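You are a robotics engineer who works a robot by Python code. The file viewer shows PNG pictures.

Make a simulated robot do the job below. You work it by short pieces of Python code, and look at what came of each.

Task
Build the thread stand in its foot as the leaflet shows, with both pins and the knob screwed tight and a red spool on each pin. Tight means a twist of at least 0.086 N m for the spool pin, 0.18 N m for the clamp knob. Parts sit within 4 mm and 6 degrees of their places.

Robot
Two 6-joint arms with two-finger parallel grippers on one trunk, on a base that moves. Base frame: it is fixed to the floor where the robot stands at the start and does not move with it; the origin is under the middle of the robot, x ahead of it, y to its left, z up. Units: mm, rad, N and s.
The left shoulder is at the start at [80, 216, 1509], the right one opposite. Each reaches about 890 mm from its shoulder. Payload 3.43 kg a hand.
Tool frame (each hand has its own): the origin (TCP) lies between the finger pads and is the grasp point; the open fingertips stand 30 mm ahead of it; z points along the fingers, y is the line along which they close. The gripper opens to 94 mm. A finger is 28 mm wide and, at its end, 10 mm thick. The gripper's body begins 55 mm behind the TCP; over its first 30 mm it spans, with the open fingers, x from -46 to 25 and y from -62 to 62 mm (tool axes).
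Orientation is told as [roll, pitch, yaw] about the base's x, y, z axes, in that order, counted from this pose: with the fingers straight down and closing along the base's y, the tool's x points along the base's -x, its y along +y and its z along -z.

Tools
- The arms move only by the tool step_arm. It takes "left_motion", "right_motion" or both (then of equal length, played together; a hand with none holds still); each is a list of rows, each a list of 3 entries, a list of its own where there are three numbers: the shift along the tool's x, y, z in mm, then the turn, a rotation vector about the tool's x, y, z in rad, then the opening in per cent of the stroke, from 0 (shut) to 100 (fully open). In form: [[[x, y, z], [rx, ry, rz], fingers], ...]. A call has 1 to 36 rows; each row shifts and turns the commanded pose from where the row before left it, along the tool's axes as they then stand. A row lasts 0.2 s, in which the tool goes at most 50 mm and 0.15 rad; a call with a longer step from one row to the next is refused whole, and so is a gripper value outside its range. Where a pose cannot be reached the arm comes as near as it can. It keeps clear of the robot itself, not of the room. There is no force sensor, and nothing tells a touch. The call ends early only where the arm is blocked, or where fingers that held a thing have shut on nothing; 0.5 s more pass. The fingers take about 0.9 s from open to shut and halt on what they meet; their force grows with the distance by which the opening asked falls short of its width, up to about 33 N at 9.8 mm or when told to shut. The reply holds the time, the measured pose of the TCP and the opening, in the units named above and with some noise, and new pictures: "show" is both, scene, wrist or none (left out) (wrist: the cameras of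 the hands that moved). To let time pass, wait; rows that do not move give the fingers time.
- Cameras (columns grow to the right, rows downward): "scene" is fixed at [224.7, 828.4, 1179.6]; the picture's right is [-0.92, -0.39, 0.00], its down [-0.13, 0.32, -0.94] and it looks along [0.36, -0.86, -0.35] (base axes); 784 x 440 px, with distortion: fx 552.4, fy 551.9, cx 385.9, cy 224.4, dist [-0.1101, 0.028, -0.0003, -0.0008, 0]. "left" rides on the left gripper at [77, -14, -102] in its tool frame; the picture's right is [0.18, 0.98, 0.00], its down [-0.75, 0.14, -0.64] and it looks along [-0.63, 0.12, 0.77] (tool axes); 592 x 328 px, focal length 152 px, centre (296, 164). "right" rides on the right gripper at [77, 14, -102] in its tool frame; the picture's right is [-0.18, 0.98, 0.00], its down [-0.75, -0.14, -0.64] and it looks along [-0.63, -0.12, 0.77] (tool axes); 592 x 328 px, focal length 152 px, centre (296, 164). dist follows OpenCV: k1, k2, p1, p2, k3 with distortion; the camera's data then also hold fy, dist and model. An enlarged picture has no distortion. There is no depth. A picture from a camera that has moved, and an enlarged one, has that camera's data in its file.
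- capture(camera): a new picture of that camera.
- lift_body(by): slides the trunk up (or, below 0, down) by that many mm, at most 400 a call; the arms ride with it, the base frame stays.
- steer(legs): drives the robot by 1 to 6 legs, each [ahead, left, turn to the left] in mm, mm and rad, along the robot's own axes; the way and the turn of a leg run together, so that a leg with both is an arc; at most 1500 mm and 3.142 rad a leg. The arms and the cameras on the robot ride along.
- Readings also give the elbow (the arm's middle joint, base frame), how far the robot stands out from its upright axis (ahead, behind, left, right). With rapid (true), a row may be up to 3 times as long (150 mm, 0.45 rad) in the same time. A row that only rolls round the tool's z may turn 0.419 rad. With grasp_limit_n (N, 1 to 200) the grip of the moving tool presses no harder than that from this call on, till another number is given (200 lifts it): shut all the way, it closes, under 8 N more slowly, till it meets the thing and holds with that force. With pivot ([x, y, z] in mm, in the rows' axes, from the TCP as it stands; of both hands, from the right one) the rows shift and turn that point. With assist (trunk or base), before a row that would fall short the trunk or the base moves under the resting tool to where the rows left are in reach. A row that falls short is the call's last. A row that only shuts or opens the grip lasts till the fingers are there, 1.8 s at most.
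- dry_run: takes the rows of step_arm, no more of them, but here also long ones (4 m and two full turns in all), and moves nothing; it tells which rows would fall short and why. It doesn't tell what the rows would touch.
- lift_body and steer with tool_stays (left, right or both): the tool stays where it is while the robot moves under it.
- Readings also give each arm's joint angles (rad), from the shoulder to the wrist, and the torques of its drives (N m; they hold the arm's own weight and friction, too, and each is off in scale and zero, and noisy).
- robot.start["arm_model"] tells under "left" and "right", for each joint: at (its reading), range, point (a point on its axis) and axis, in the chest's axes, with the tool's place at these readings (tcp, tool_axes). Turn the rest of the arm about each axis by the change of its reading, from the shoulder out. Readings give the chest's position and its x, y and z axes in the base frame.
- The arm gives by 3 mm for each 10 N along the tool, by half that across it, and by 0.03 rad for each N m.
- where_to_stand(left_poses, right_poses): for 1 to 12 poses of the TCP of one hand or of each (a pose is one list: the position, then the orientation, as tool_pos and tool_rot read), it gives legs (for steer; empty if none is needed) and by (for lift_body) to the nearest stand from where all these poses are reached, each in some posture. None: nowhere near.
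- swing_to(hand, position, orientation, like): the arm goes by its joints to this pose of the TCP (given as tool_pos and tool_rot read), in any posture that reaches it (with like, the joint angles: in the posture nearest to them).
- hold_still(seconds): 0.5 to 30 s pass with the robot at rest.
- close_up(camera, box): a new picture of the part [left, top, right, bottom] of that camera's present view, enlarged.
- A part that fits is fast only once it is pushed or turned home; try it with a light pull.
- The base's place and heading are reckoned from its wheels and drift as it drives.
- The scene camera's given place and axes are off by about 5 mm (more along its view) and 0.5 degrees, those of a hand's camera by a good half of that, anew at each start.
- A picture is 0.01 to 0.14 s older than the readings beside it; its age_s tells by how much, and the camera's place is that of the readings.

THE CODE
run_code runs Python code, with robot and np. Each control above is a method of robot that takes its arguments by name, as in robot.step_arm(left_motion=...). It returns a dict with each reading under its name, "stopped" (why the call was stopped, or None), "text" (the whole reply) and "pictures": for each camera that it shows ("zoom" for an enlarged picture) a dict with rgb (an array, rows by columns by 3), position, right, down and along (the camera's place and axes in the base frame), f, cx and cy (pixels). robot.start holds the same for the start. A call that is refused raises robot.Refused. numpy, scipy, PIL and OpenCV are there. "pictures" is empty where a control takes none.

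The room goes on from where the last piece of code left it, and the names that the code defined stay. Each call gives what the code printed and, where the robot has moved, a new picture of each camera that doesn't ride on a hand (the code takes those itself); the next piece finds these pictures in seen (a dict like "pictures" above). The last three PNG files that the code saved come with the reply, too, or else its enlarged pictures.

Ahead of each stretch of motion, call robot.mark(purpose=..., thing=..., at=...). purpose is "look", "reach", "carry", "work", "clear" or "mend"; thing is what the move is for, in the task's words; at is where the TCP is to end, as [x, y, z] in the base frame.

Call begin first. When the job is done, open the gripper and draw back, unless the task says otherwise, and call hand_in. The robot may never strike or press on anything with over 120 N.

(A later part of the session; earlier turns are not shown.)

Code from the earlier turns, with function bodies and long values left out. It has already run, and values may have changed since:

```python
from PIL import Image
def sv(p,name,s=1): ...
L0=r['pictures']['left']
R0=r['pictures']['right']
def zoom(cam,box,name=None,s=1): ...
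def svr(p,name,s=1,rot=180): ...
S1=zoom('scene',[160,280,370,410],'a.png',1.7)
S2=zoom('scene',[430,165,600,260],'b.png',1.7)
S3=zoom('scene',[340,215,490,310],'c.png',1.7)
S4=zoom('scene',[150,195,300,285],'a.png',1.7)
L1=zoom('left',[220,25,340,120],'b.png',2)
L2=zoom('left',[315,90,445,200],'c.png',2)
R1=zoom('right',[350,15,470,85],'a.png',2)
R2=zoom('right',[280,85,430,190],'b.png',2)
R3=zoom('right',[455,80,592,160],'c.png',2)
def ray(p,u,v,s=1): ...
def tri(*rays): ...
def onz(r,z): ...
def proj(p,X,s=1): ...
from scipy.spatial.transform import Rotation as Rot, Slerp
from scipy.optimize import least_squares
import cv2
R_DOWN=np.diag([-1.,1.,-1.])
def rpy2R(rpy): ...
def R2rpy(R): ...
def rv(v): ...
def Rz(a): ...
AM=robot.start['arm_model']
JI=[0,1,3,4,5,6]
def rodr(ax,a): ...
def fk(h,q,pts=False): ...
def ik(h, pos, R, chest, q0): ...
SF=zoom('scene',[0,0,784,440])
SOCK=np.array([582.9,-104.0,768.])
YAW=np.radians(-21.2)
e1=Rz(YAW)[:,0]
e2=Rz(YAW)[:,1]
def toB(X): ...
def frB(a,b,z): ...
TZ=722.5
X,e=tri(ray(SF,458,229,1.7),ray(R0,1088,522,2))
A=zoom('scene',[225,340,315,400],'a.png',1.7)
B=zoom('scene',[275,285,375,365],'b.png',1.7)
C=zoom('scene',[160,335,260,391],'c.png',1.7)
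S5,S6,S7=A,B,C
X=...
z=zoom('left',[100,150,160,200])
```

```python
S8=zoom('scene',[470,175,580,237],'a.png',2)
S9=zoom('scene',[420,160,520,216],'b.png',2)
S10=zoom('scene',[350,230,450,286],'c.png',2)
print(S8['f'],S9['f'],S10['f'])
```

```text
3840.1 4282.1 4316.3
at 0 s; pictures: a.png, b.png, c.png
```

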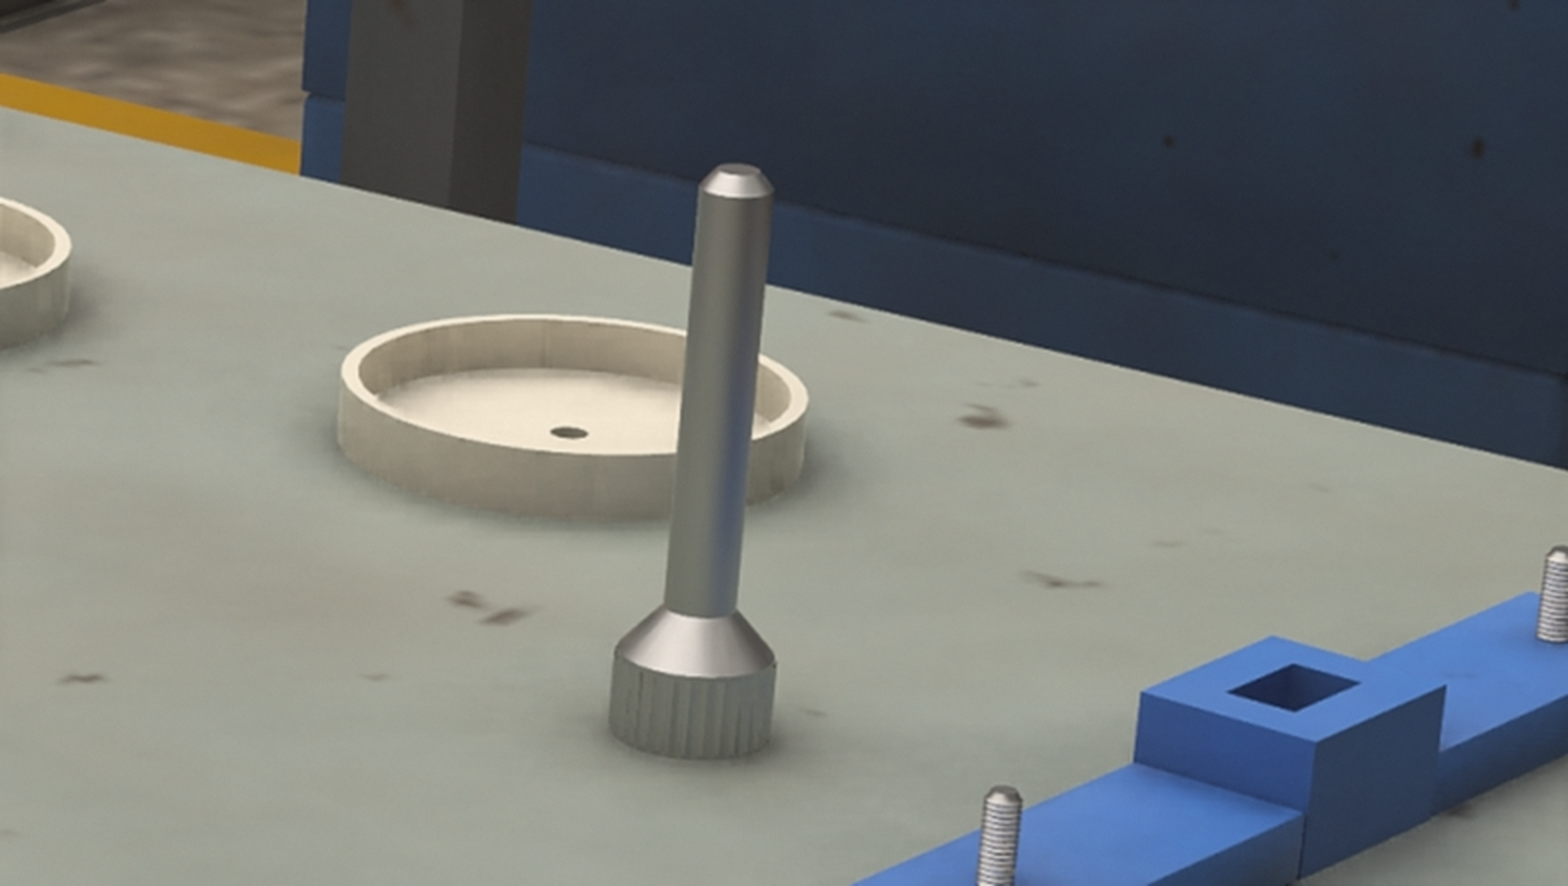

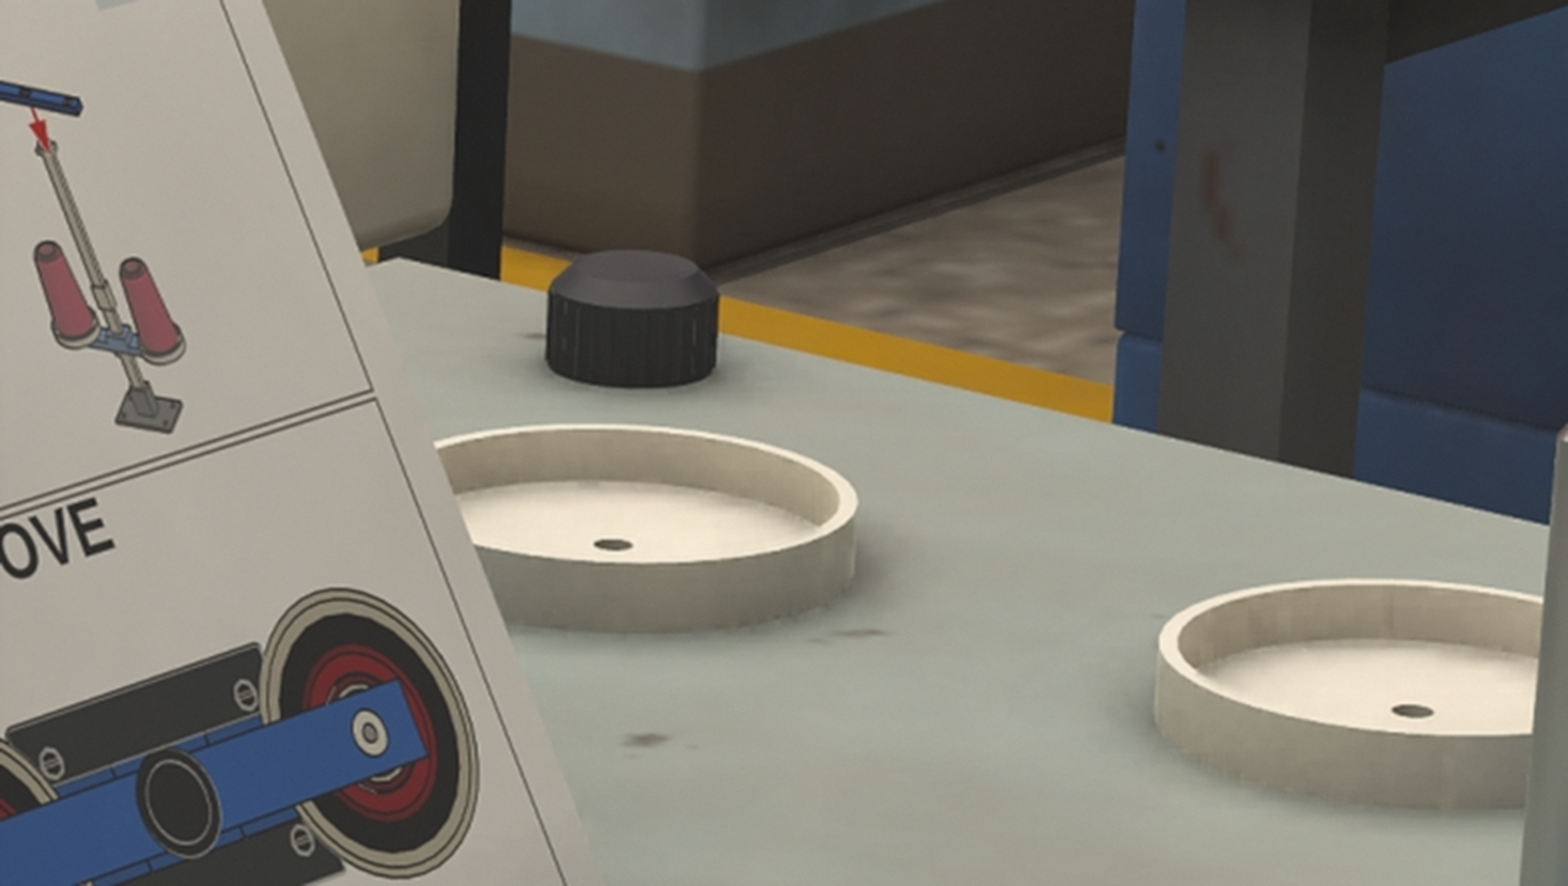

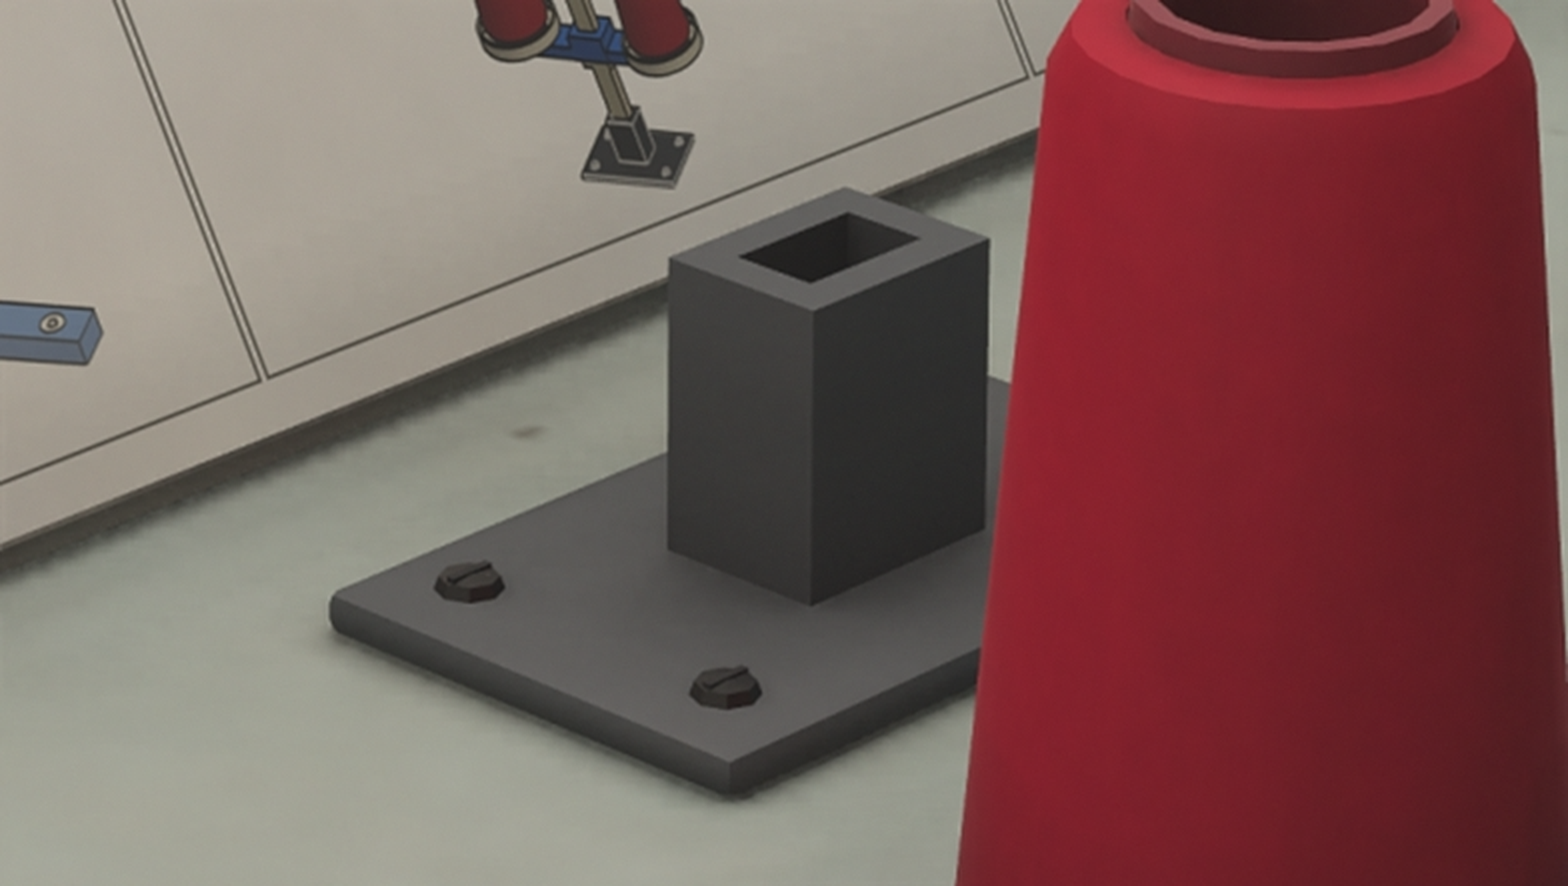

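```python
from scipy.ndimage import map_coordinates, gaussian_filter
def Bx(z0,z1,hx,hy,cx=0,cy=0,hx1=None,hy1=None): return ('b',[cx,cy,z0,hx,hy,z1,hx if hx1 is None else hx1,hy if hy1 is None else hy1])
def Cy(z0,z1,r,r1=None,cx=0,cy=0): r1=r if r1 is None else r1; return ('c',[cx,cy,z0,r,r,z1,r1,r1])
def Hb(z,hx,hy): return ('hb',[0,0,z,hx,hy,z,hx,hy])
def Hc(z,r,cx=0,cy=0,t='hc'): return (t,[cx,cy,z,r,r,z,r,r])
D=dict(fx=35,fy=55,ft=5,sx=12.3,sy=16.3,sh=45,hx=6.3,hy=10.3,
  px=6,py=10,lpl=200,cx=12,cy=16,ct=10,
  slx=9.3,sly=13.3,sll=36,uc0=253,uc1=261,ute=272,ust=285,ucx=12,ucy=16,
  ax=15.5,ay=104,at=12,ahy=20,aht=24,asy=85,ast=28,sr=3,ahx_=6.3,ahy_=10.3,
  gx=12,gy=104,gt=12,ghx=6.3,ghy=10.3,gey=85,ger=6.5,
  dr=42,dri=39,dh=13,df=3,dhr=3.3,
  nr=13,nh=14,nc=23,pr=6,ph=100,kr=16,kh=15,kt=21,ktr=11,
  s_h=128,s_ro=16,s_ri=14,s_r1=25,s_z1=118,s_r0=34,s_z0=16,s_rb=28)
def model(k,D):
    d=type('d',(),D)
    if k=='foot': return [Bx(0,d.ft,d.fx,d.fy),Bx(d.ft,d.sh,d.sx,d.sy),Hb(d.sh,d.hx,d.hy)]
    if k=='lp': return [Bx(0,3,d.px-1.5,d.py-1.5,0,0,d.px,d.py),Bx(3,d.lpl-3,d.px,d.py),Bx(d.lpl-3,d.lpl,d.px,d.py,0,0,d.px-1.5,d.py-1.5),Bx(d.lpl/2-d.ct/2,d.lpl/2+d.ct/2,d.cx,d.cy)]
    if k=='up': return [Bx(0,d.sll,d.slx,d.sly),Bx(d.sll,d.ute-3,d.px,d.py),Bx(d.ute-3,d.ute,d.px,d.py,0,0,d.px-1.5,d.py-1.5),Bx(d.uc0,d.uc1,d.ucx,d.ucy),Cy(d.ute,d.ust-1,d.sr),Cy(d.ust-1,d.ust,d.sr,d.sr-1),Hb(0,d.hx,d.hy)]
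    if k=='arm': return [Bx(0,d.at,d.ax,d.ay),Bx(d.at,d.aht,d.ax,d.ahy),Hb(d.aht,d.ahx_,d.ahy_)]+[c for s in(1,-1) for c in (Cy(d.at,d.ast-1,d.sr,cy=s*d.asy),Cy(d.ast-1,d.ast,d.sr,d.sr-1,cy=s*d.asy))]
    if k=='guide': return [Bx(0,d.gt,d.gx,d.gy),Hb(d.gt,d.ghx,d.ghy),Hc(d.gt,d.ger,0,d.gey),Hc(d.gt,d.ger,0,-d.gey)]
    if k[:4]=='dish': return [Cy(0,d.dh,d.dr),Hc(d.dh,d.dri),Hc(d.df,d.dhr,t='hi')]
    if k[:3]=='pin': return [Cy(0,d.nh,d.nr),Cy(d.nh,d.nc,d.nr,d.pr),Cy(d.nc,d.ph-3,d.pr),Cy(d.ph-3,d.ph,d.pr,d.pr-2.5)]
    if k=='knob': return [Cy(0,d.kh,d.kr),Cy(d.kh,d.kt,d.kr,d.ktr)]
    if k[:5]=='spool': return [Cy(0,6,d.s_rb),Cy(d.s_z0,d.s_z1,d.s_r0,d.s_r1),Cy(d.s_h-3,d.s_h,d.s_ro),Hc(d.s_h,d.s_ri)]
def lpts(P,idx,co):
    A=P[idx];t=co[:,2]
    return np.stack([A[:,0]+co[:,0]*(A[:,3]*(1-t)+A[:,6]*t),A[:,1]+co[:,1]*(A[:,4]*(1-t)+A[:,7]*t),A[:,2]*(1-t)+A[:,5]*t],1)
def samples(M,cl,step=2.5):
    I=[];C=[];T=[]
    for i,(ty,a) in enumerate(M):
        ts=[0] if ty[0]=='h' else [0,1]
        nl=max(int((a[5]-a[2])/step),1)
        if ty in('b','hb'):
            for t in ts:
                for s in(1,-1):
                    n=max(int(2*a[3]/step),2)
                    for u in (np.arange(n)+.5)/n*2-1: I.append(i);C.append([u,s,t]);T.append([1e-3,0,0])
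                    n=max(int(2*a[4]/step),2)
                    for u in (np.arange(n)+.5)/n*2-1: I.append(i);C.append([s,u,t]);T.append([0,1e-3,0])
            if ty=='b':
                for sx in(1,-1):
                    for sy in(1,-1):
                        for t in (np.arange(nl)+.5)/nl: I.append(i);C.append([sx,sy,t]);T.append([0,0,1e-3])
        else:
            n=max(int(2*np.pi*a[3]/step),16)
            for t in ts:
                for ph in np.arange(n)*2*np.pi/n: I.append(i);C.append([np.cos(ph),np.sin(ph),t]);T.append([-1e-3*np.sin(ph),1e-3*np.cos(ph),0])
            if ty=='c':
                dx,dy=cl[0]-a[0],cl[1]-a[1];rho=np.hypot(dx,dy)
                rc=a[3]+(a[6]-a[3])*(cl[2]-a[2])/(a[5]-a[2])
                if abs(rc)<rho:
                    for s in(1,-1):
                        ph=np.arctan2(dy,dx)+s*np.arccos(rc/rho)
                        for t in (np.arange(nl)+.5)/nl: I.append(i);C.append([np.cos(ph),np.sin(ph),t]);T.append([0,0,1e-3])
    return np.array(I),np.array(C,float),np.array(T)
def planes(ty,a,sh=0.12):
    N=[[0,0,-1],[0,0,1]];d=[-a[2],a[5]];h=a[5]-a[2]
    if ty=='b': L=[(1,0,a[3],a[6]),(-1,0,a[3],a[6]),(0,1,a[4],a[7]),(0,-1,a[4],a[7])]
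    else: k=np.cos(np.pi/24);L=[(np.cos(p),np.sin(p),a[3]*k,a[6]*k) for p in np.arange(24)*np.pi/12]
    for ux,uy,r0,r1 in L:
        n=np.array([ux,uy,-(r1-r0)/h]);n/=np.linalg.norm(n);N.append(n);d.append(n@[a[0]+ux*r0,a[1]+uy*r0,a[2]])
    return np.array(N,float),np.array(d)-sh
def occl(M,cl,X):
    o=np.zeros(len(X),bool);V=cl-X
    for ty,a in M:
        if ty[0]=='h':continue
        N,d=planes(ty,a);num=d-X@N.T;den=V@N.T
        with np.errstate(all='ignore'): t=num/den
        lo=np.where(den<0,t,-np.inf).max(1);hi=np.where(den>0,t,np.inf).min(1)
        o|=(np.maximum(lo,0)<np.minimum(hi,1))
    return o
def grip_model(w):
    return [Bx(-55,31,15,9,0,s*(w/2+8)) for s in(1,-1)]+[Bx(-130,-54,26,48),Bx(-85,-40,18,w/2+18,0,0)][:1]+[Bx(-85,-30,17,10,0,s*(w/2+9)) for s in(1,-1)]+[Bx(-230,-130,45,45)]
def T(R=None,t=None):
    M=np.eye(4)
    if R is not None:M[:3,:3]=R
    if t is not None:M[:3,3]=t
    return M
def dT(x): return T(rv(x[3:6]),x[:3])
def ap(M,X): return np.asarray(X,float)@M[:3,:3].T+M[:3,3]
inv=np.linalg.inv
def camT(p):
    R=np.stack([p['right'],p['down'],p['along']],1);U,_,Vt=np.linalg.svd(R)
    return T(U@Vt,p['position'])
def pj(p,C,X):
    Y=(X-C[:3,3])@C[:3,:3]
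    return np.stack([p['cx']+p['f']*Y[:,0]/Y[:,2],p['cy']+p['f']*Y[:,1]/Y[:,2]],1),Y[:,2]
def vis_samples(p,C,k,poses,extra=(),step=2.5):
    M=model(k,D);P=np.array([m[1] for m in M],float);O=poses[k];cl=ap(inv(O),C[:3,3])
    I,Co,Tn=samples(M,cl,step);Xl=lpts(P,I,Co);X=ap(O,Xl);X2=ap(O,lpts(P,I,Co+Tn))
    uv,w=pj(p,C,X);uv2,_=pj(p,C,X2);H,W=p['rgb'].shape[:2]
    ok=(w>20)&(uv[:,0]>4)&(uv[:,0]<W-4)&(uv[:,1]>4)&(uv[:,1]<H-4)
    ok&=~occl(M,cl,Xl)|np.array([M[i][0]=='hi' for i in I])
    if ok.any():
        for M2,O2 in [(model(k2,D),poses[k2]) for k2 in poses if k2!=k]+list(extra):
            iO=inv(O2);j=np.where(ok)[0];ok[j]&=~occl(M2,ap(iO,C[:3,3]),ap(iO,X[j]))
    t=uv2-uv;t/=np.linalg.norm(t,axis=1)[:,None]+1e-12
    return I[ok],Co[ok],uv[ok],t[ok],w[ok]
def imf(p):
    if '_f' not in p: p['_f']=[gaussian_filter(np.sqrt(p['rgb'][:,:,c].astype(float)+10)*22,0.6) for c in range(3)]
    return p['_f']
def gradprof(p,uv,t,R):
    n=np.stack([-t[:,1],t[:,0]],1);s=np.arange(-R-1,R+1.01,0.5);G=0
    for ch in imf(p):
        pr=0
        for a in(-1.5,0,1.5):
            Q=uv[:,None]+n[:,None]*s[None,:,None]+a*t[:,None]
            pr=pr+map_coordinates(ch,[Q[...,1]-.5,Q[...,0]-.5],order=1,mode='nearest')/3
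        G=G+(pr[:,2:]-pr[:,:-2])**2
    return np.sqrt(G/3),s[1:-1],n
def find_edges(p,uv,t,R,shift=0,thr=2.5):
    sh=np.zeros(2)
    if shift:
        G,s,n=gradprof(p,uv,t,int(shift*1.5)+1);G=np.minimum(G,12);best=-1
        for dx in np.arange(-shift,shift+.1):
            for dy in np.arange(-shift,shift+.1):
                j=np.round((n@[dx,dy]-s[0])*2).astype(int);sc=G[np.arange(len(j)),j].sum()
                if sc>best:best=sc;sh=np.array([dx,dy])
    G,s,n=gradprof(p,uv+sh,t,R)
    pk=(G[:,1:-1]>=G[:,:-2])&(G[:,1:-1]>G[:,2:])
    sc=G[:,1:-1]*pk*np.exp(-0.5*(s[1:-1]/(0.7*R))**2)
    j=sc.argmax(1)+1;r=np.arange(len(j));a,b,c=G[r,j-1],G[r,j],G[r,j+1]
    off=s[j]+0.5*0.5*(a-c)/np.minimum(a-2*b+c,-1e-6)
    ok=(b>thr)&(sc.max(1)>0)
    return ok,uv+sh+n*off[:,None],n
def overlay(p,C,poses,name,s=2,keys=None,extra=()):
    im=cv2.resize(p['rgb'],None,fx=s,fy=s,interpolation=cv2.INTER_CUBIC)
    for k in keys or poses:
        I,Co,uv,t,w=vis_samples(p,C,k,poses,extra,1.5)
        for u in uv: cv2.circle(im,(int(u[0]*s),int(u[1]*s)),1,(0,255,0),-1)
    Image.fromarray(im).save(name)
RB=Rz(YAW)
Rlie=RB@np.array([[0,1,0],[0,0,-1],[-1,0,0.]])  # local z -> -e2, y -> e1
print(np.linalg.det(Rlie))
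W={'foot':T(RB,[582.9,-104,TZ]),'lp':T(Rlie,frB(-120.4,450.3,743.5)),'up':T(Rlie,frB(-40.7,489.8,743.5)),
 'arm':T(Rz(np.arctan2(154.3,71.46)-np.pi/2),[313.3,-419.1,TZ]),'guide':T(Rz(YAW+np.pi/2-0.019),frB(120.7,384.4,TZ)),
 'dish1':T(RB,[459.1,-571.8,TZ]),'dish2':T(RB,[609.7,-612.5,TZ]),'pinR':T(RB,[410.5,-425.2,TZ]),'pinL':T(RB,[926.5,-32.6,TZ]),
 'knob':T(RB,[640.5,-736.1,TZ]),'spool1':T(RB,[489.2,-3.5,TZ]),'spool2':T(RB,[925.5,60.5,TZ])}
overlay(S1,camT(S1),W,'a.png');overlay(S2,camT(S2),W,'b.png');overlay(S3,camT(S3),W,'c.png')
```

```text
1.0000000000000002
at 0 s; pictures: a.png, b.png, c.png
```

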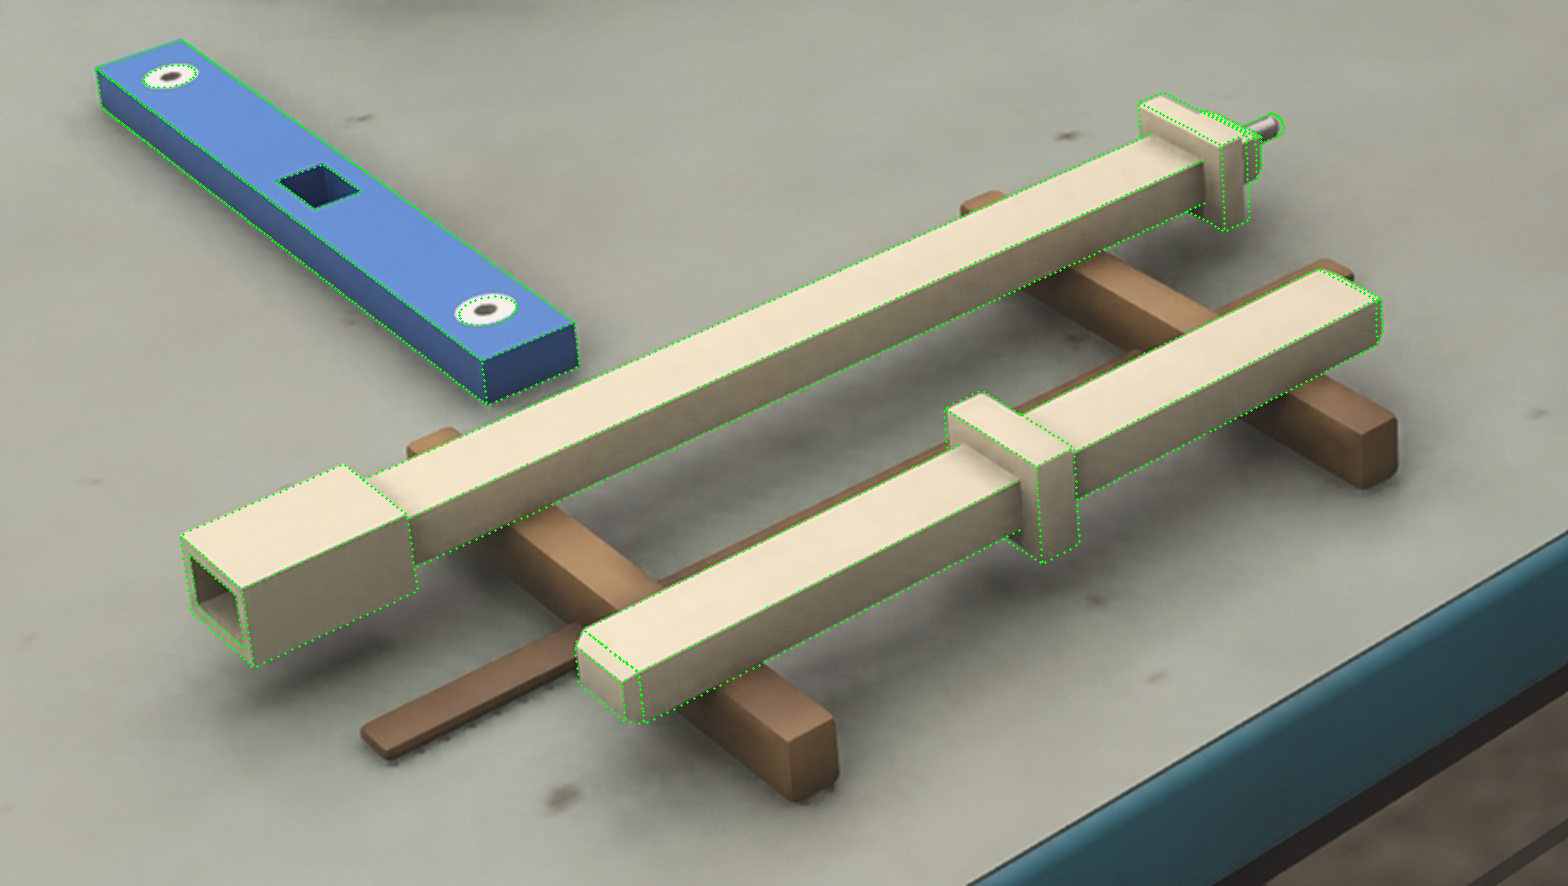

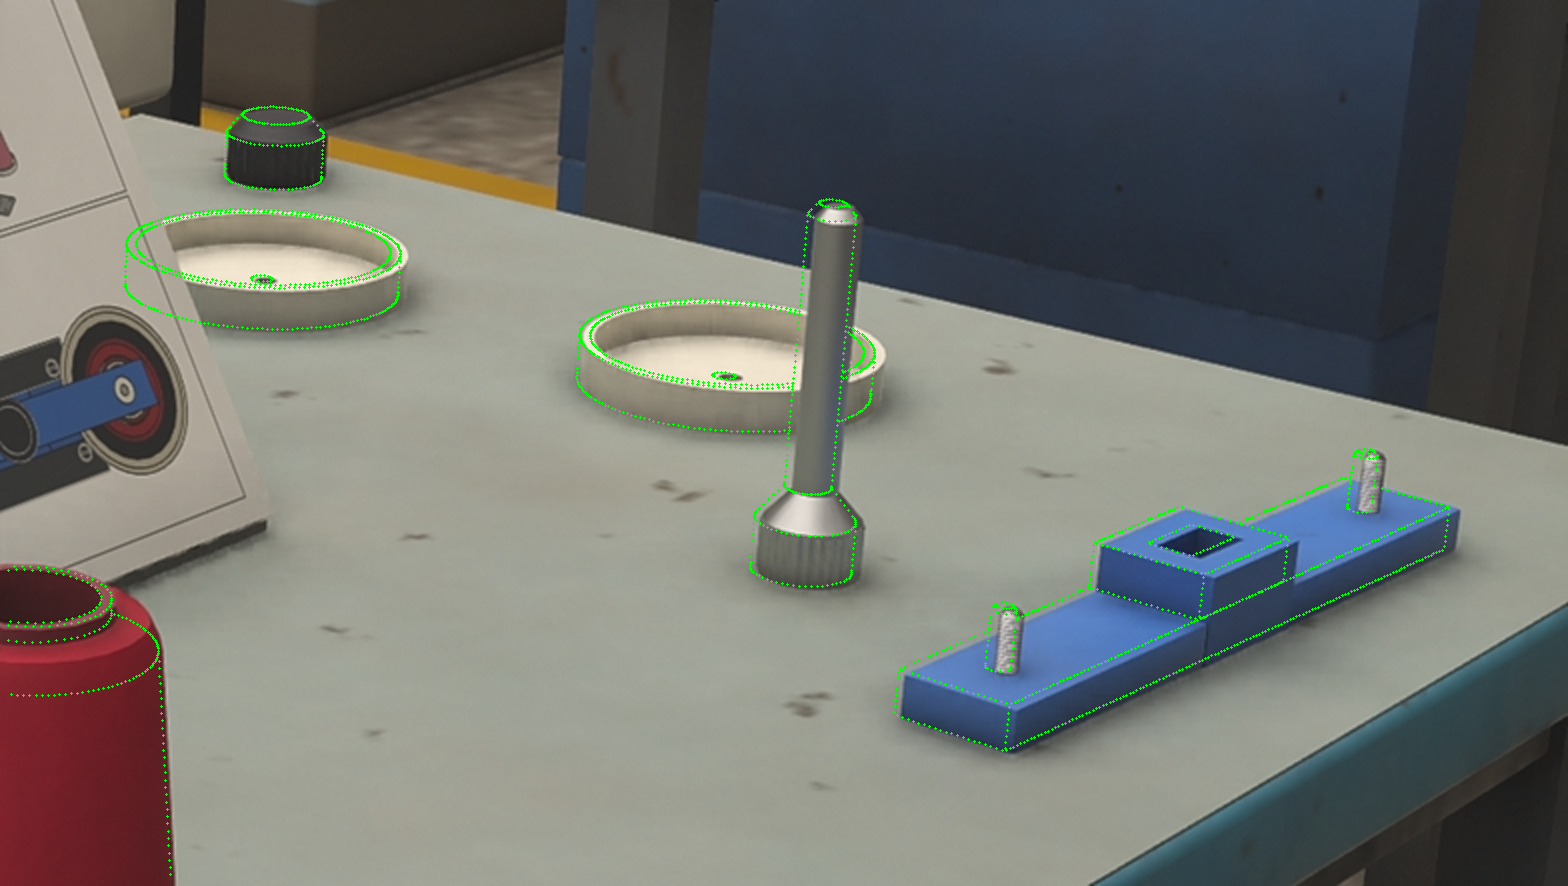

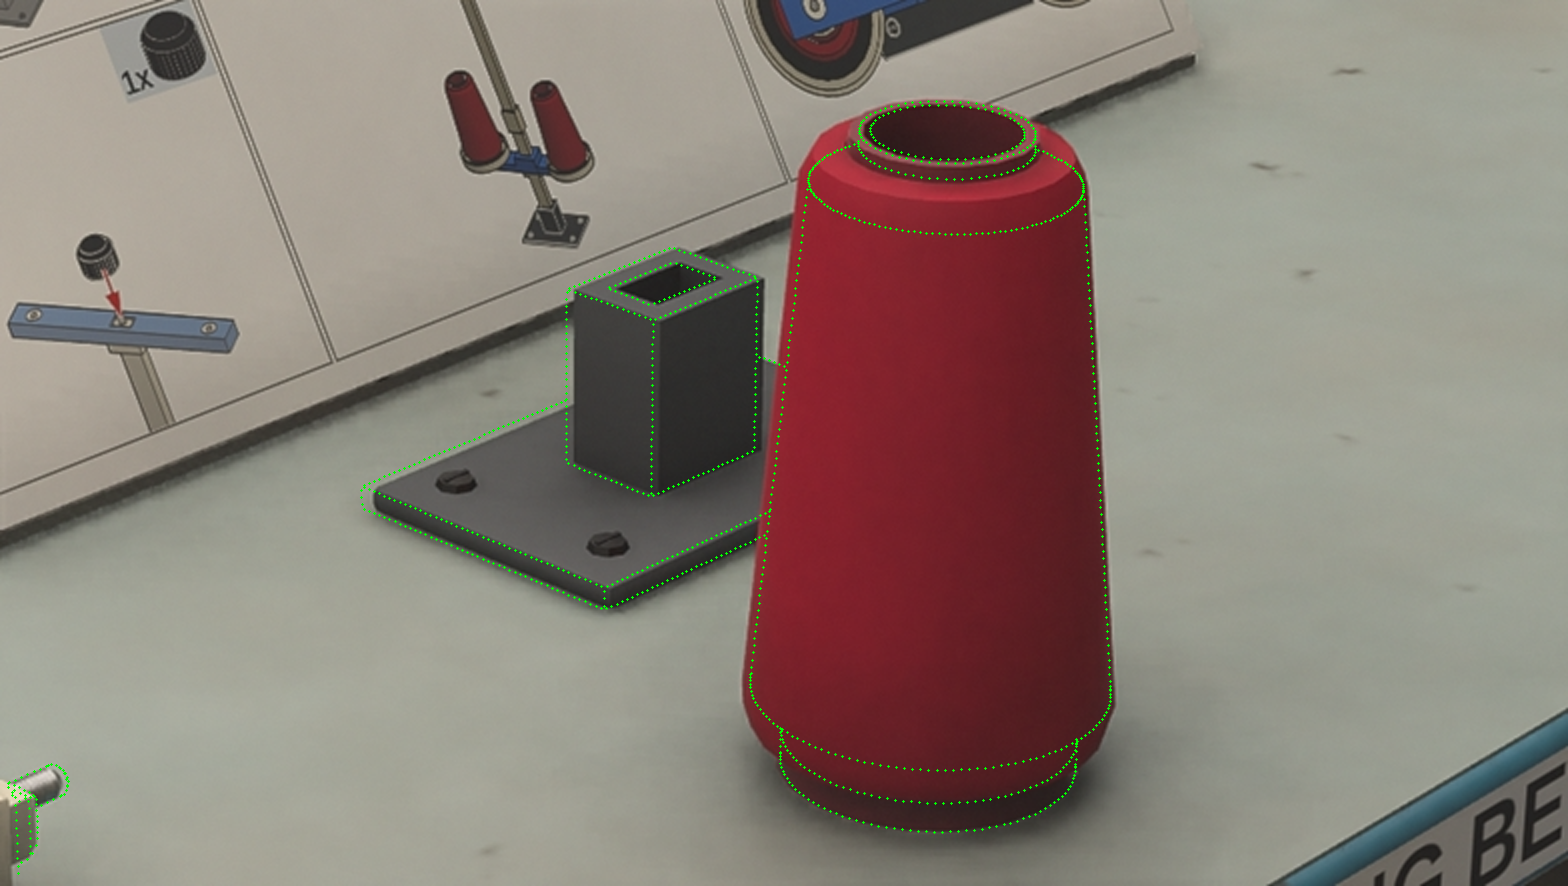

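```python
D.update(dr=43,dri=40,kt=20,s_ro=17.5,s_ri=15.3,s_r1=26,s_z1=118,s_r0=35,s_z0=14,fx=34,fy=54,ger=7,ust=284)
DK=list(D.keys());D0=dict(D)
V={};SIG={}
def newvar(n,s): V[n]=np.zeros(len(s));SIG[n]=np.array(s,float);return n
newvar('scene',[5,5,8,.009,.009,.009]);newvar('left',[3,3,3,.005,.005,.005]);newvar('right',[3,3,3,.005,.005,.005]);newvar('tz',[10]);newvar('stand0',[1e-3,1e-3,1e-3,1e-6,1e-6,1e-6])
newvar('dims',[1.0]*len(DK))
INST={};CUR={};STAND='stand0';STC={'stand0':np.zeros(3)}
def newinst(k,T0,sig,parent=None,table=False):
    n=f'{k}#{len(INST)}';newvar(n,sig);INST[n]=dict(key=k,T0=T0.copy(),parent=parent,table=table);CUR[k]=n;return n
for k in W:
    rnd=k[:3] in('dis','pin','kno','spo')
    newinst(k,W[k],[8,8,2 if k in('lp','up') else .05,1e-3 if k in('lp','up') else 1e-5,1e-3 if k in('lp','up') else 1e-5,1e-5 if rnd else .05],table=True)
def toolT(r,h): return T(rpy2R(r[h+'_tool_rot']),r[h+'_tool_pos'])
MT={'left':inv(toolT(robot.start,'left'))@camT(L0),'right':inv(toolT(robot.start,'right'))@camT(R0)}
SN=[]
def snap(pl=None,pr=None,r=None):
    r=r or LAST
    pl=pl or robot.capture(camera='left')['pictures']['left'];pr=pr or robot.capture(camera='right')['pictures']['right']
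    s=dict(id=len(SN),pic={'left':pl,'right':pr},tool={'left':camT(pl)@inv(MT['left']),'right':camT(pr)@inv(MT['right'])},w={h:r[h+'_gripper_width'] for h in MT},stand=STAND,inst=dict(CUR),r=r)
    for h in MT:newvar(f'n{h}{s["id"]}',[.3,.3,.3,.0007,.0007,.0007])
    SN.append(s);return s
def standT(n):
    c=STC[n];return T(t=c)@dT(V[n])@T(t=-c)
def trueTool(s,h): return standT(s['stand'])@s['tool'][h]@dT(V[f'n{h}{s["id"]}'])
CS=camT(S1)
def trueCam(s,c): return CS@dT(V['scene']) if c=='scene' else trueTool(s,c)@MT[c]@dT(V[c])
def instL(n):
    i=INST[n];x=V[n];M=T(rv(x[3:])@i['T0'][:3,:3],i['T0'][:3,3]+x[:3])
    if i['table']:M[2,3]+=V['tz'][0]
    return M
def instT(s,n):
    p=INST[n]['parent'];return instL(n) if p is None else trueTool(s,p)@instL(n)
def poses(s): return {k:instT(s,n) for k,n in s['inst'].items()}
lv=np.array([141,0,263.]);lv/=np.linalg.norm(lv)
LEAF=([Bx(0,300,2,207)],T(RB@np.array([[lv[2],0,lv[0]],[0,1,0],[-lv[0],0,lv[2]]]),frB(90,-69,TZ)))
def extras(s): return [(grip_model(s['w'][h]),trueTool(s,h)) for h in MT]+[LEAF]
MEAS={}
def measure(s,c,p,keys=None,R=3,shift=0,mn=12):
    Ps=poses(s);C=trueCam(s,c);ex=extras(s)
    for k in keys or Ps:
        MEAS.pop((id(p),k),None)
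        dist=np.linalg.norm(Ps[k][:3,3]-C[:3,3])
        I,Co,uv,t,w=vis_samples(p,C,k,Ps,ex,np.clip(6*dist/p['f'],1.0,3))
        if len(I)<mn:continue
        ok,q,n=find_edges(p,uv,t,R,shift)
        if ok.sum()<mn*.6:continue
        MEAS[(id(p),k)]=dict(s=s,c=c,p=p,k=k,I=I[ok],Co=Co[ok],q=q[ok],n=n[ok],N=len(I))
def Dnow(): return {k:D0[k]+V['dims'][i] for i,k in enumerate(DK)}
def res(m,P=None):
    if P is None:P=np.array([a[1] for a in model(m['k'],Dnow())],float)
    X=ap(instT(m['s'],m['s']['inst'][m['k']]),lpts(P,m['I'],m['Co']))
    return ((pj(m['p'],trueCam(m['s'],m['c']),X)[0]-m['q'])*m['n']).sum(1)
DDEP={}
for k in W:
    P0=np.array([a[1] for a in model(k,D0)],float)
    DDEP[k]=[i for i,d in enumerate(DK) if np.abs(np.array([a[1] for a in model(k,{**D0,d:D0[d]+1})],float)-P0).max()>0]
def deps(m):
    s=m['s'];n=s['inst'][m['k']];i=INST[n];L={n,m['c']}
    if i['table']:L.add('tz')
    for h in(m['c'],i['parent']):
        if h in MT:L|={s['stand'],f'n{h}{s["id"]}'}
    return L
EXTRA=[]  # (vars, fn) extra weighted residuals
def solve(it=3,fresh=None):
    global COV,OFF
    OFF={};o=0
    for n in V:OFF[n]=o;o+=len(V[n])
    for _ in range(it):
        sg=np.concatenate([SIG[n] for n in V]);x=np.concatenate([V[n] for n in V])
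        H=np.diag(1/sg**2);g=x/sg**2
        for m in MEAS.values():
            P=np.array([a[1] for a in model(m['k'],Dnow())],float);r=res(m,P)
            if 'J' not in m or (fresh is not None and m['s'] is fresh):
                cols=[];J=[]
                for n,js in [(n,range(len(V[n]))) for n in deps(m)]+[('dims',DDEP[m['k']])]:
                    for j in js:
                        e=1e-5;V[n][j]+=e;J.append((res(m,None if n=='dims' else P)-r)/e);V[n][j]-=e;cols.append((n,j))
                m['J']=np.array(J).T;m['cols']=cols
            J=m['J'];cols=[OFF[n]+j for n,j in m['cols']]
            w=1/(1+(r/0.7)**2)/0.7**2*min(1,40/len(r))*(0.1 if m['k'][:3]=='spo' else 1)
            H[np.ix_(cols,cols)]+=J.T@(J*w[:,None]);g[cols]+=J.T@(w*r)
        for vs,fn in EXTRA:
            r=fn();cols=[];J=[]
            for n in vs:
                for j in range(len(V[n])):
                    V[n][j]+=1e-5;J.append((fn()-r)/1e-5);V[n][j]-=1e-5;cols.append(OFF[n]+j)
            J=np.array(J).T;H[np.ix_(cols,cols)]+=J.T@J;g[cols]+=J.T@r
        Hs=H*sg[:,None]*sg[None];dx=-sg*np.linalg.solve(Hs,g*sg)
        for n in V:V[n]+=dx[OFF[n]:OFF[n]+len(V[n])]
    COV=inv(Hs)*sg[:,None]*sg[None];D.update(Dnow())
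def sd(n): return np.sqrt(np.diag(COV)[OFF[n]:OFF[n]+len(V[n])])
def report(s=None):
    for m in MEAS.values():
        if s is None or m['s'] is s:
            r=res(m);print(f"  s{m['s']['id']} {m['c']} {m['k']} n={len(r)}/{m['N']} med={np.median(abs(r)):.2f} in={np.mean(abs(r)<1):.2f}")
LAST=robot.start
s0=snap(L0,R0)
L3=zoom('left',[0,20,110,90])
views0=[('scene',p) for p in (S1,S2,S3,S4,S5,S6,S7,S8,S9,S10)]+[('left',p) for p in(L1,L2,L3)]+[('right',p) for p in(R1,R2,R3)]
import time;t0=time.time()
for R,sh in((3,9),(3,0),(2,0)):
    for c,p in views0:measure(s0,c,p,R=R,shift=sh)
    solve(6)
print(time.time()-t0)
report()
for n in('scene','left','right','tz'):print(n,V[n]*np.array([1,1,1,1e3,1e3,1e3])[:len(V[n])],sd(n)*np.array([1,1,1,1e3,1e3,1e3])[:len(V[n])])
print({k:round(v,2) for k,v in D.items()})
for k,M in poses(s0).items():print(k,M[:3,3],np.degrees(np.arctan2(M[1,1],M[0,1])))
def ov(s,c,p,name,sc=2,keys=None): overlay(p,trueCam(s,c),poses(s),name,sc,keys,extras(s))
ov(s0,'left',L2,'a.png');ov(s0,'right',R1,'b.png');ov(s0,'scene',S2,'c.png')
```

```text
4.738173484802246
  s0 scene lp n=330/349 med=0.12 in=0.93
  s0 scene up n=458/467 med=0.10 in=0.94
  s0 scene guide n=295/295 med=0.11 in=1.00
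  s0 scene arm n=409/439 med=0.21 in=0.92
  s0 scene dish1 n=210/215 med=0.19 in=0.90
  s0 scene dish2 n=192/243 med=0.21 in=0.83
  s0 scene pinR n=168/171 med=0.22 in=0.97
  s0 scene knob n=97/103 med=0.10 in=0.92
  s0 scene spool1 n=87/115 med=0.22 in=0.93
  s0 scene foot n=245/245 med=0.13 in=0.91
  s0 scene up n=67/77 med=0.35 in=0.90
  s0 scene spool1 n=295/402 med=0.22 in=0.94
  s0 scene pinL n=182/191 med=0.15 in=0.95
  s0 scene spool2 n=276/370 med=0.29 in=0.92
  s0 scene lp n=464/516 med=0.15 in=0.98
  s0 scene up n=116/116 med=0.06 in=1.00
  s0 scene lp n=376/414 med=0.19 in=0.98
  s0 scene up n=406/445 med=0.15 in=0.96
  s0 scene lp n=152/187 med=0.12 in=0.93
  s0 scene up n=430/446 med=0.08 in=1.00
  s0 scene guide n=37/37 med=0.06 in=1.00
  s0 scene arm n=342/387 med=0.26 in=0.93
  s0 scene dish1 n=244/273 med=0.18 in=0.96
  s0 scene dish2 n=64/70 med=0.19 in=0.98
  s0 scene pinR n=228/235 med=0.29 in=0.91
  s0 scene dish1 n=188/228 med=0.13 in=0.97
  s0 scene dish2 n=218/327 med=0.10 in=0.94
  s0 scene pinR n=41/41 med=0.24 in=0.93
  s0 scene knob n=122/131 med=0.18 in=0.93
  s0 scene foot n=429/430 med=0.13 in=0.90
  s0 scene spool1 n=245/339 med=0.38 in=0.89
  s0 left foot n=269/269 med=0.19 in=0.96
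  s0 left spool1 n=237/265 med=0.32 in=0.99
  s0 left lp n=291/295 med=0.17 in=0.98
  s0 left up n=333/352 med=0.20 in=0.90
  s0 left guide n=86/86 med=0.20 in=1.00
  s0 left dish2 n=148/154 med=0.09 in=0.99
  s0 right arm n=462/467 med=0.32 in=0.91
  s0 right dish1 n=170/172 med=0.09 in=0.97
  s0 right dish2 n=241/241 med=0.13 in=0.98
  s0 right pinR n=174/189 med=0.17 in=0.99
  s0 right knob n=110/110 med=0.24 in=0.94
  s0 right foot n=278/282 med=0.15 in=0.88
  s0 right up n=172/190 med=0.29 in=0.89
  s0 right spool1 n=88/123 med=0.22 in=0.85
scene [ 2.56 -1.32 -2.9  -0.88 -3.51  0.95] [2.72 1.99 2.21 0.3  2.11 0.82]
left [-3.   -0.64  0.84 -2.7   3.64  3.28] [1.6  1.76 1.8  1.5  1.66 1.84]
right [ 1.56 -1.16 -1.59  1.6  -0.63 -2.4 ] [1.75 1.95 1.95 1.19 1.65 1.82]
tz [-0.1] [2.02]
{'fx': np.float64(34.51), 'fy': np.float64(54.48), 'ft': np.float64(4.99), 'sx': np.float64(12.3), 'sy': np.float64(16.29), 'sh': np.float64(45.6), 'hx': np.float64(6.18), 'hy': np.float64(10.18), 'px': np.float64(5.85), 'py': np.float64(10.01), 'lpl': np.float64(200.34), 'cx': np.float64(11.69), 'cy': np.float64(15.78), 'ct': np.float64(9.46), 'slx': np.float64(9.3), 'sly': np.float64(13.38), 'sll': np.float64(36.09), 'uc0': np.float64(252.68), 'uc1': np.float64(260.13), 'ute': np.float64(272.2), 'ust': np.float64(283.76), 'ucx': np.float64(11.7), 'ucy': np.float64(15.87), 'ax': np.float64(15.81), 'ay': np.float64(104.69), 'at': np.float64(11.62), 'ahy': np.float64(20.13), 'aht': np.float64(23.95), 'asy': np.float64(85.14), 'ast': np.float64(27.95), 'sr': np.float64(2.73), 'ahx_': np.float64(6.29), 'ahy_': np.float64(10.24), 'gx': np.float64(12.1), 'gy': np.float64(105.39), 'gt': np.float64(11.84), 'ghx': np.float64(6.08), 'ghy': np.float64(9.96), 'gey': np.float64(85.06), 'ger': np.float64(6.95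), 'dr': np.float64(43.08), 'dri': np.float64(39.88), 'dh': np.float64(13.01), 'df': np.float64(3.01), 'dhr': np.float64(3.3), 'nr': np.float64(13.11), 'nh': np.float64(14.92), 'nc': np.float64(23.03), 'pr': np.float64(6.0), 'ph': np.float64(99.9), 'kr': np.float64(16.06), 'kh': np.float64(15.83), 'kt': np.float64(19.98), 'ktr': np.float64(11.98), 's_h': np.float64(127.67), 's_ro': np.float64(17.44), 's_ri': np.float64(14.69), 's_r1': np.float64(26.47), 's_z1': np.float64(118.17), 's_r0': np.float64(35.32), 's_z0': np.float64(13.79), 's_rb': np.float64(29.05)}
foot [ 582.32 -103.42  722.44] 68.68819031957419
lp [634.15 360.22 743.83] -21.296618931400463
up [723.31 368.41 743.84] -21.2783270873235
arm [ 312.27 -417.7   722.41] 65.2264253096918
guide [837.42 210.81 722.39] 157.73558613408844
dish1 [ 458.77 -569.73  722.38] 68.80000000000021
dish2 [ 610.27 -610.02  722.38] 68.79999999999964
pinR [ 409.77 -422.97  722.41] 68.79999999999978
pinL [930.01 -33.33 722.4 ] 68.80000000000018
knob [ 642.17 -734.74  722.42] 68.79999999999964
spool1 [490.81  -4.95 722.4 ] 68.79999999999772
spool2 [929.59  59.26 722.41] 68.800000000001
at 0 s; pictures: a.png, b.png, c.png
```

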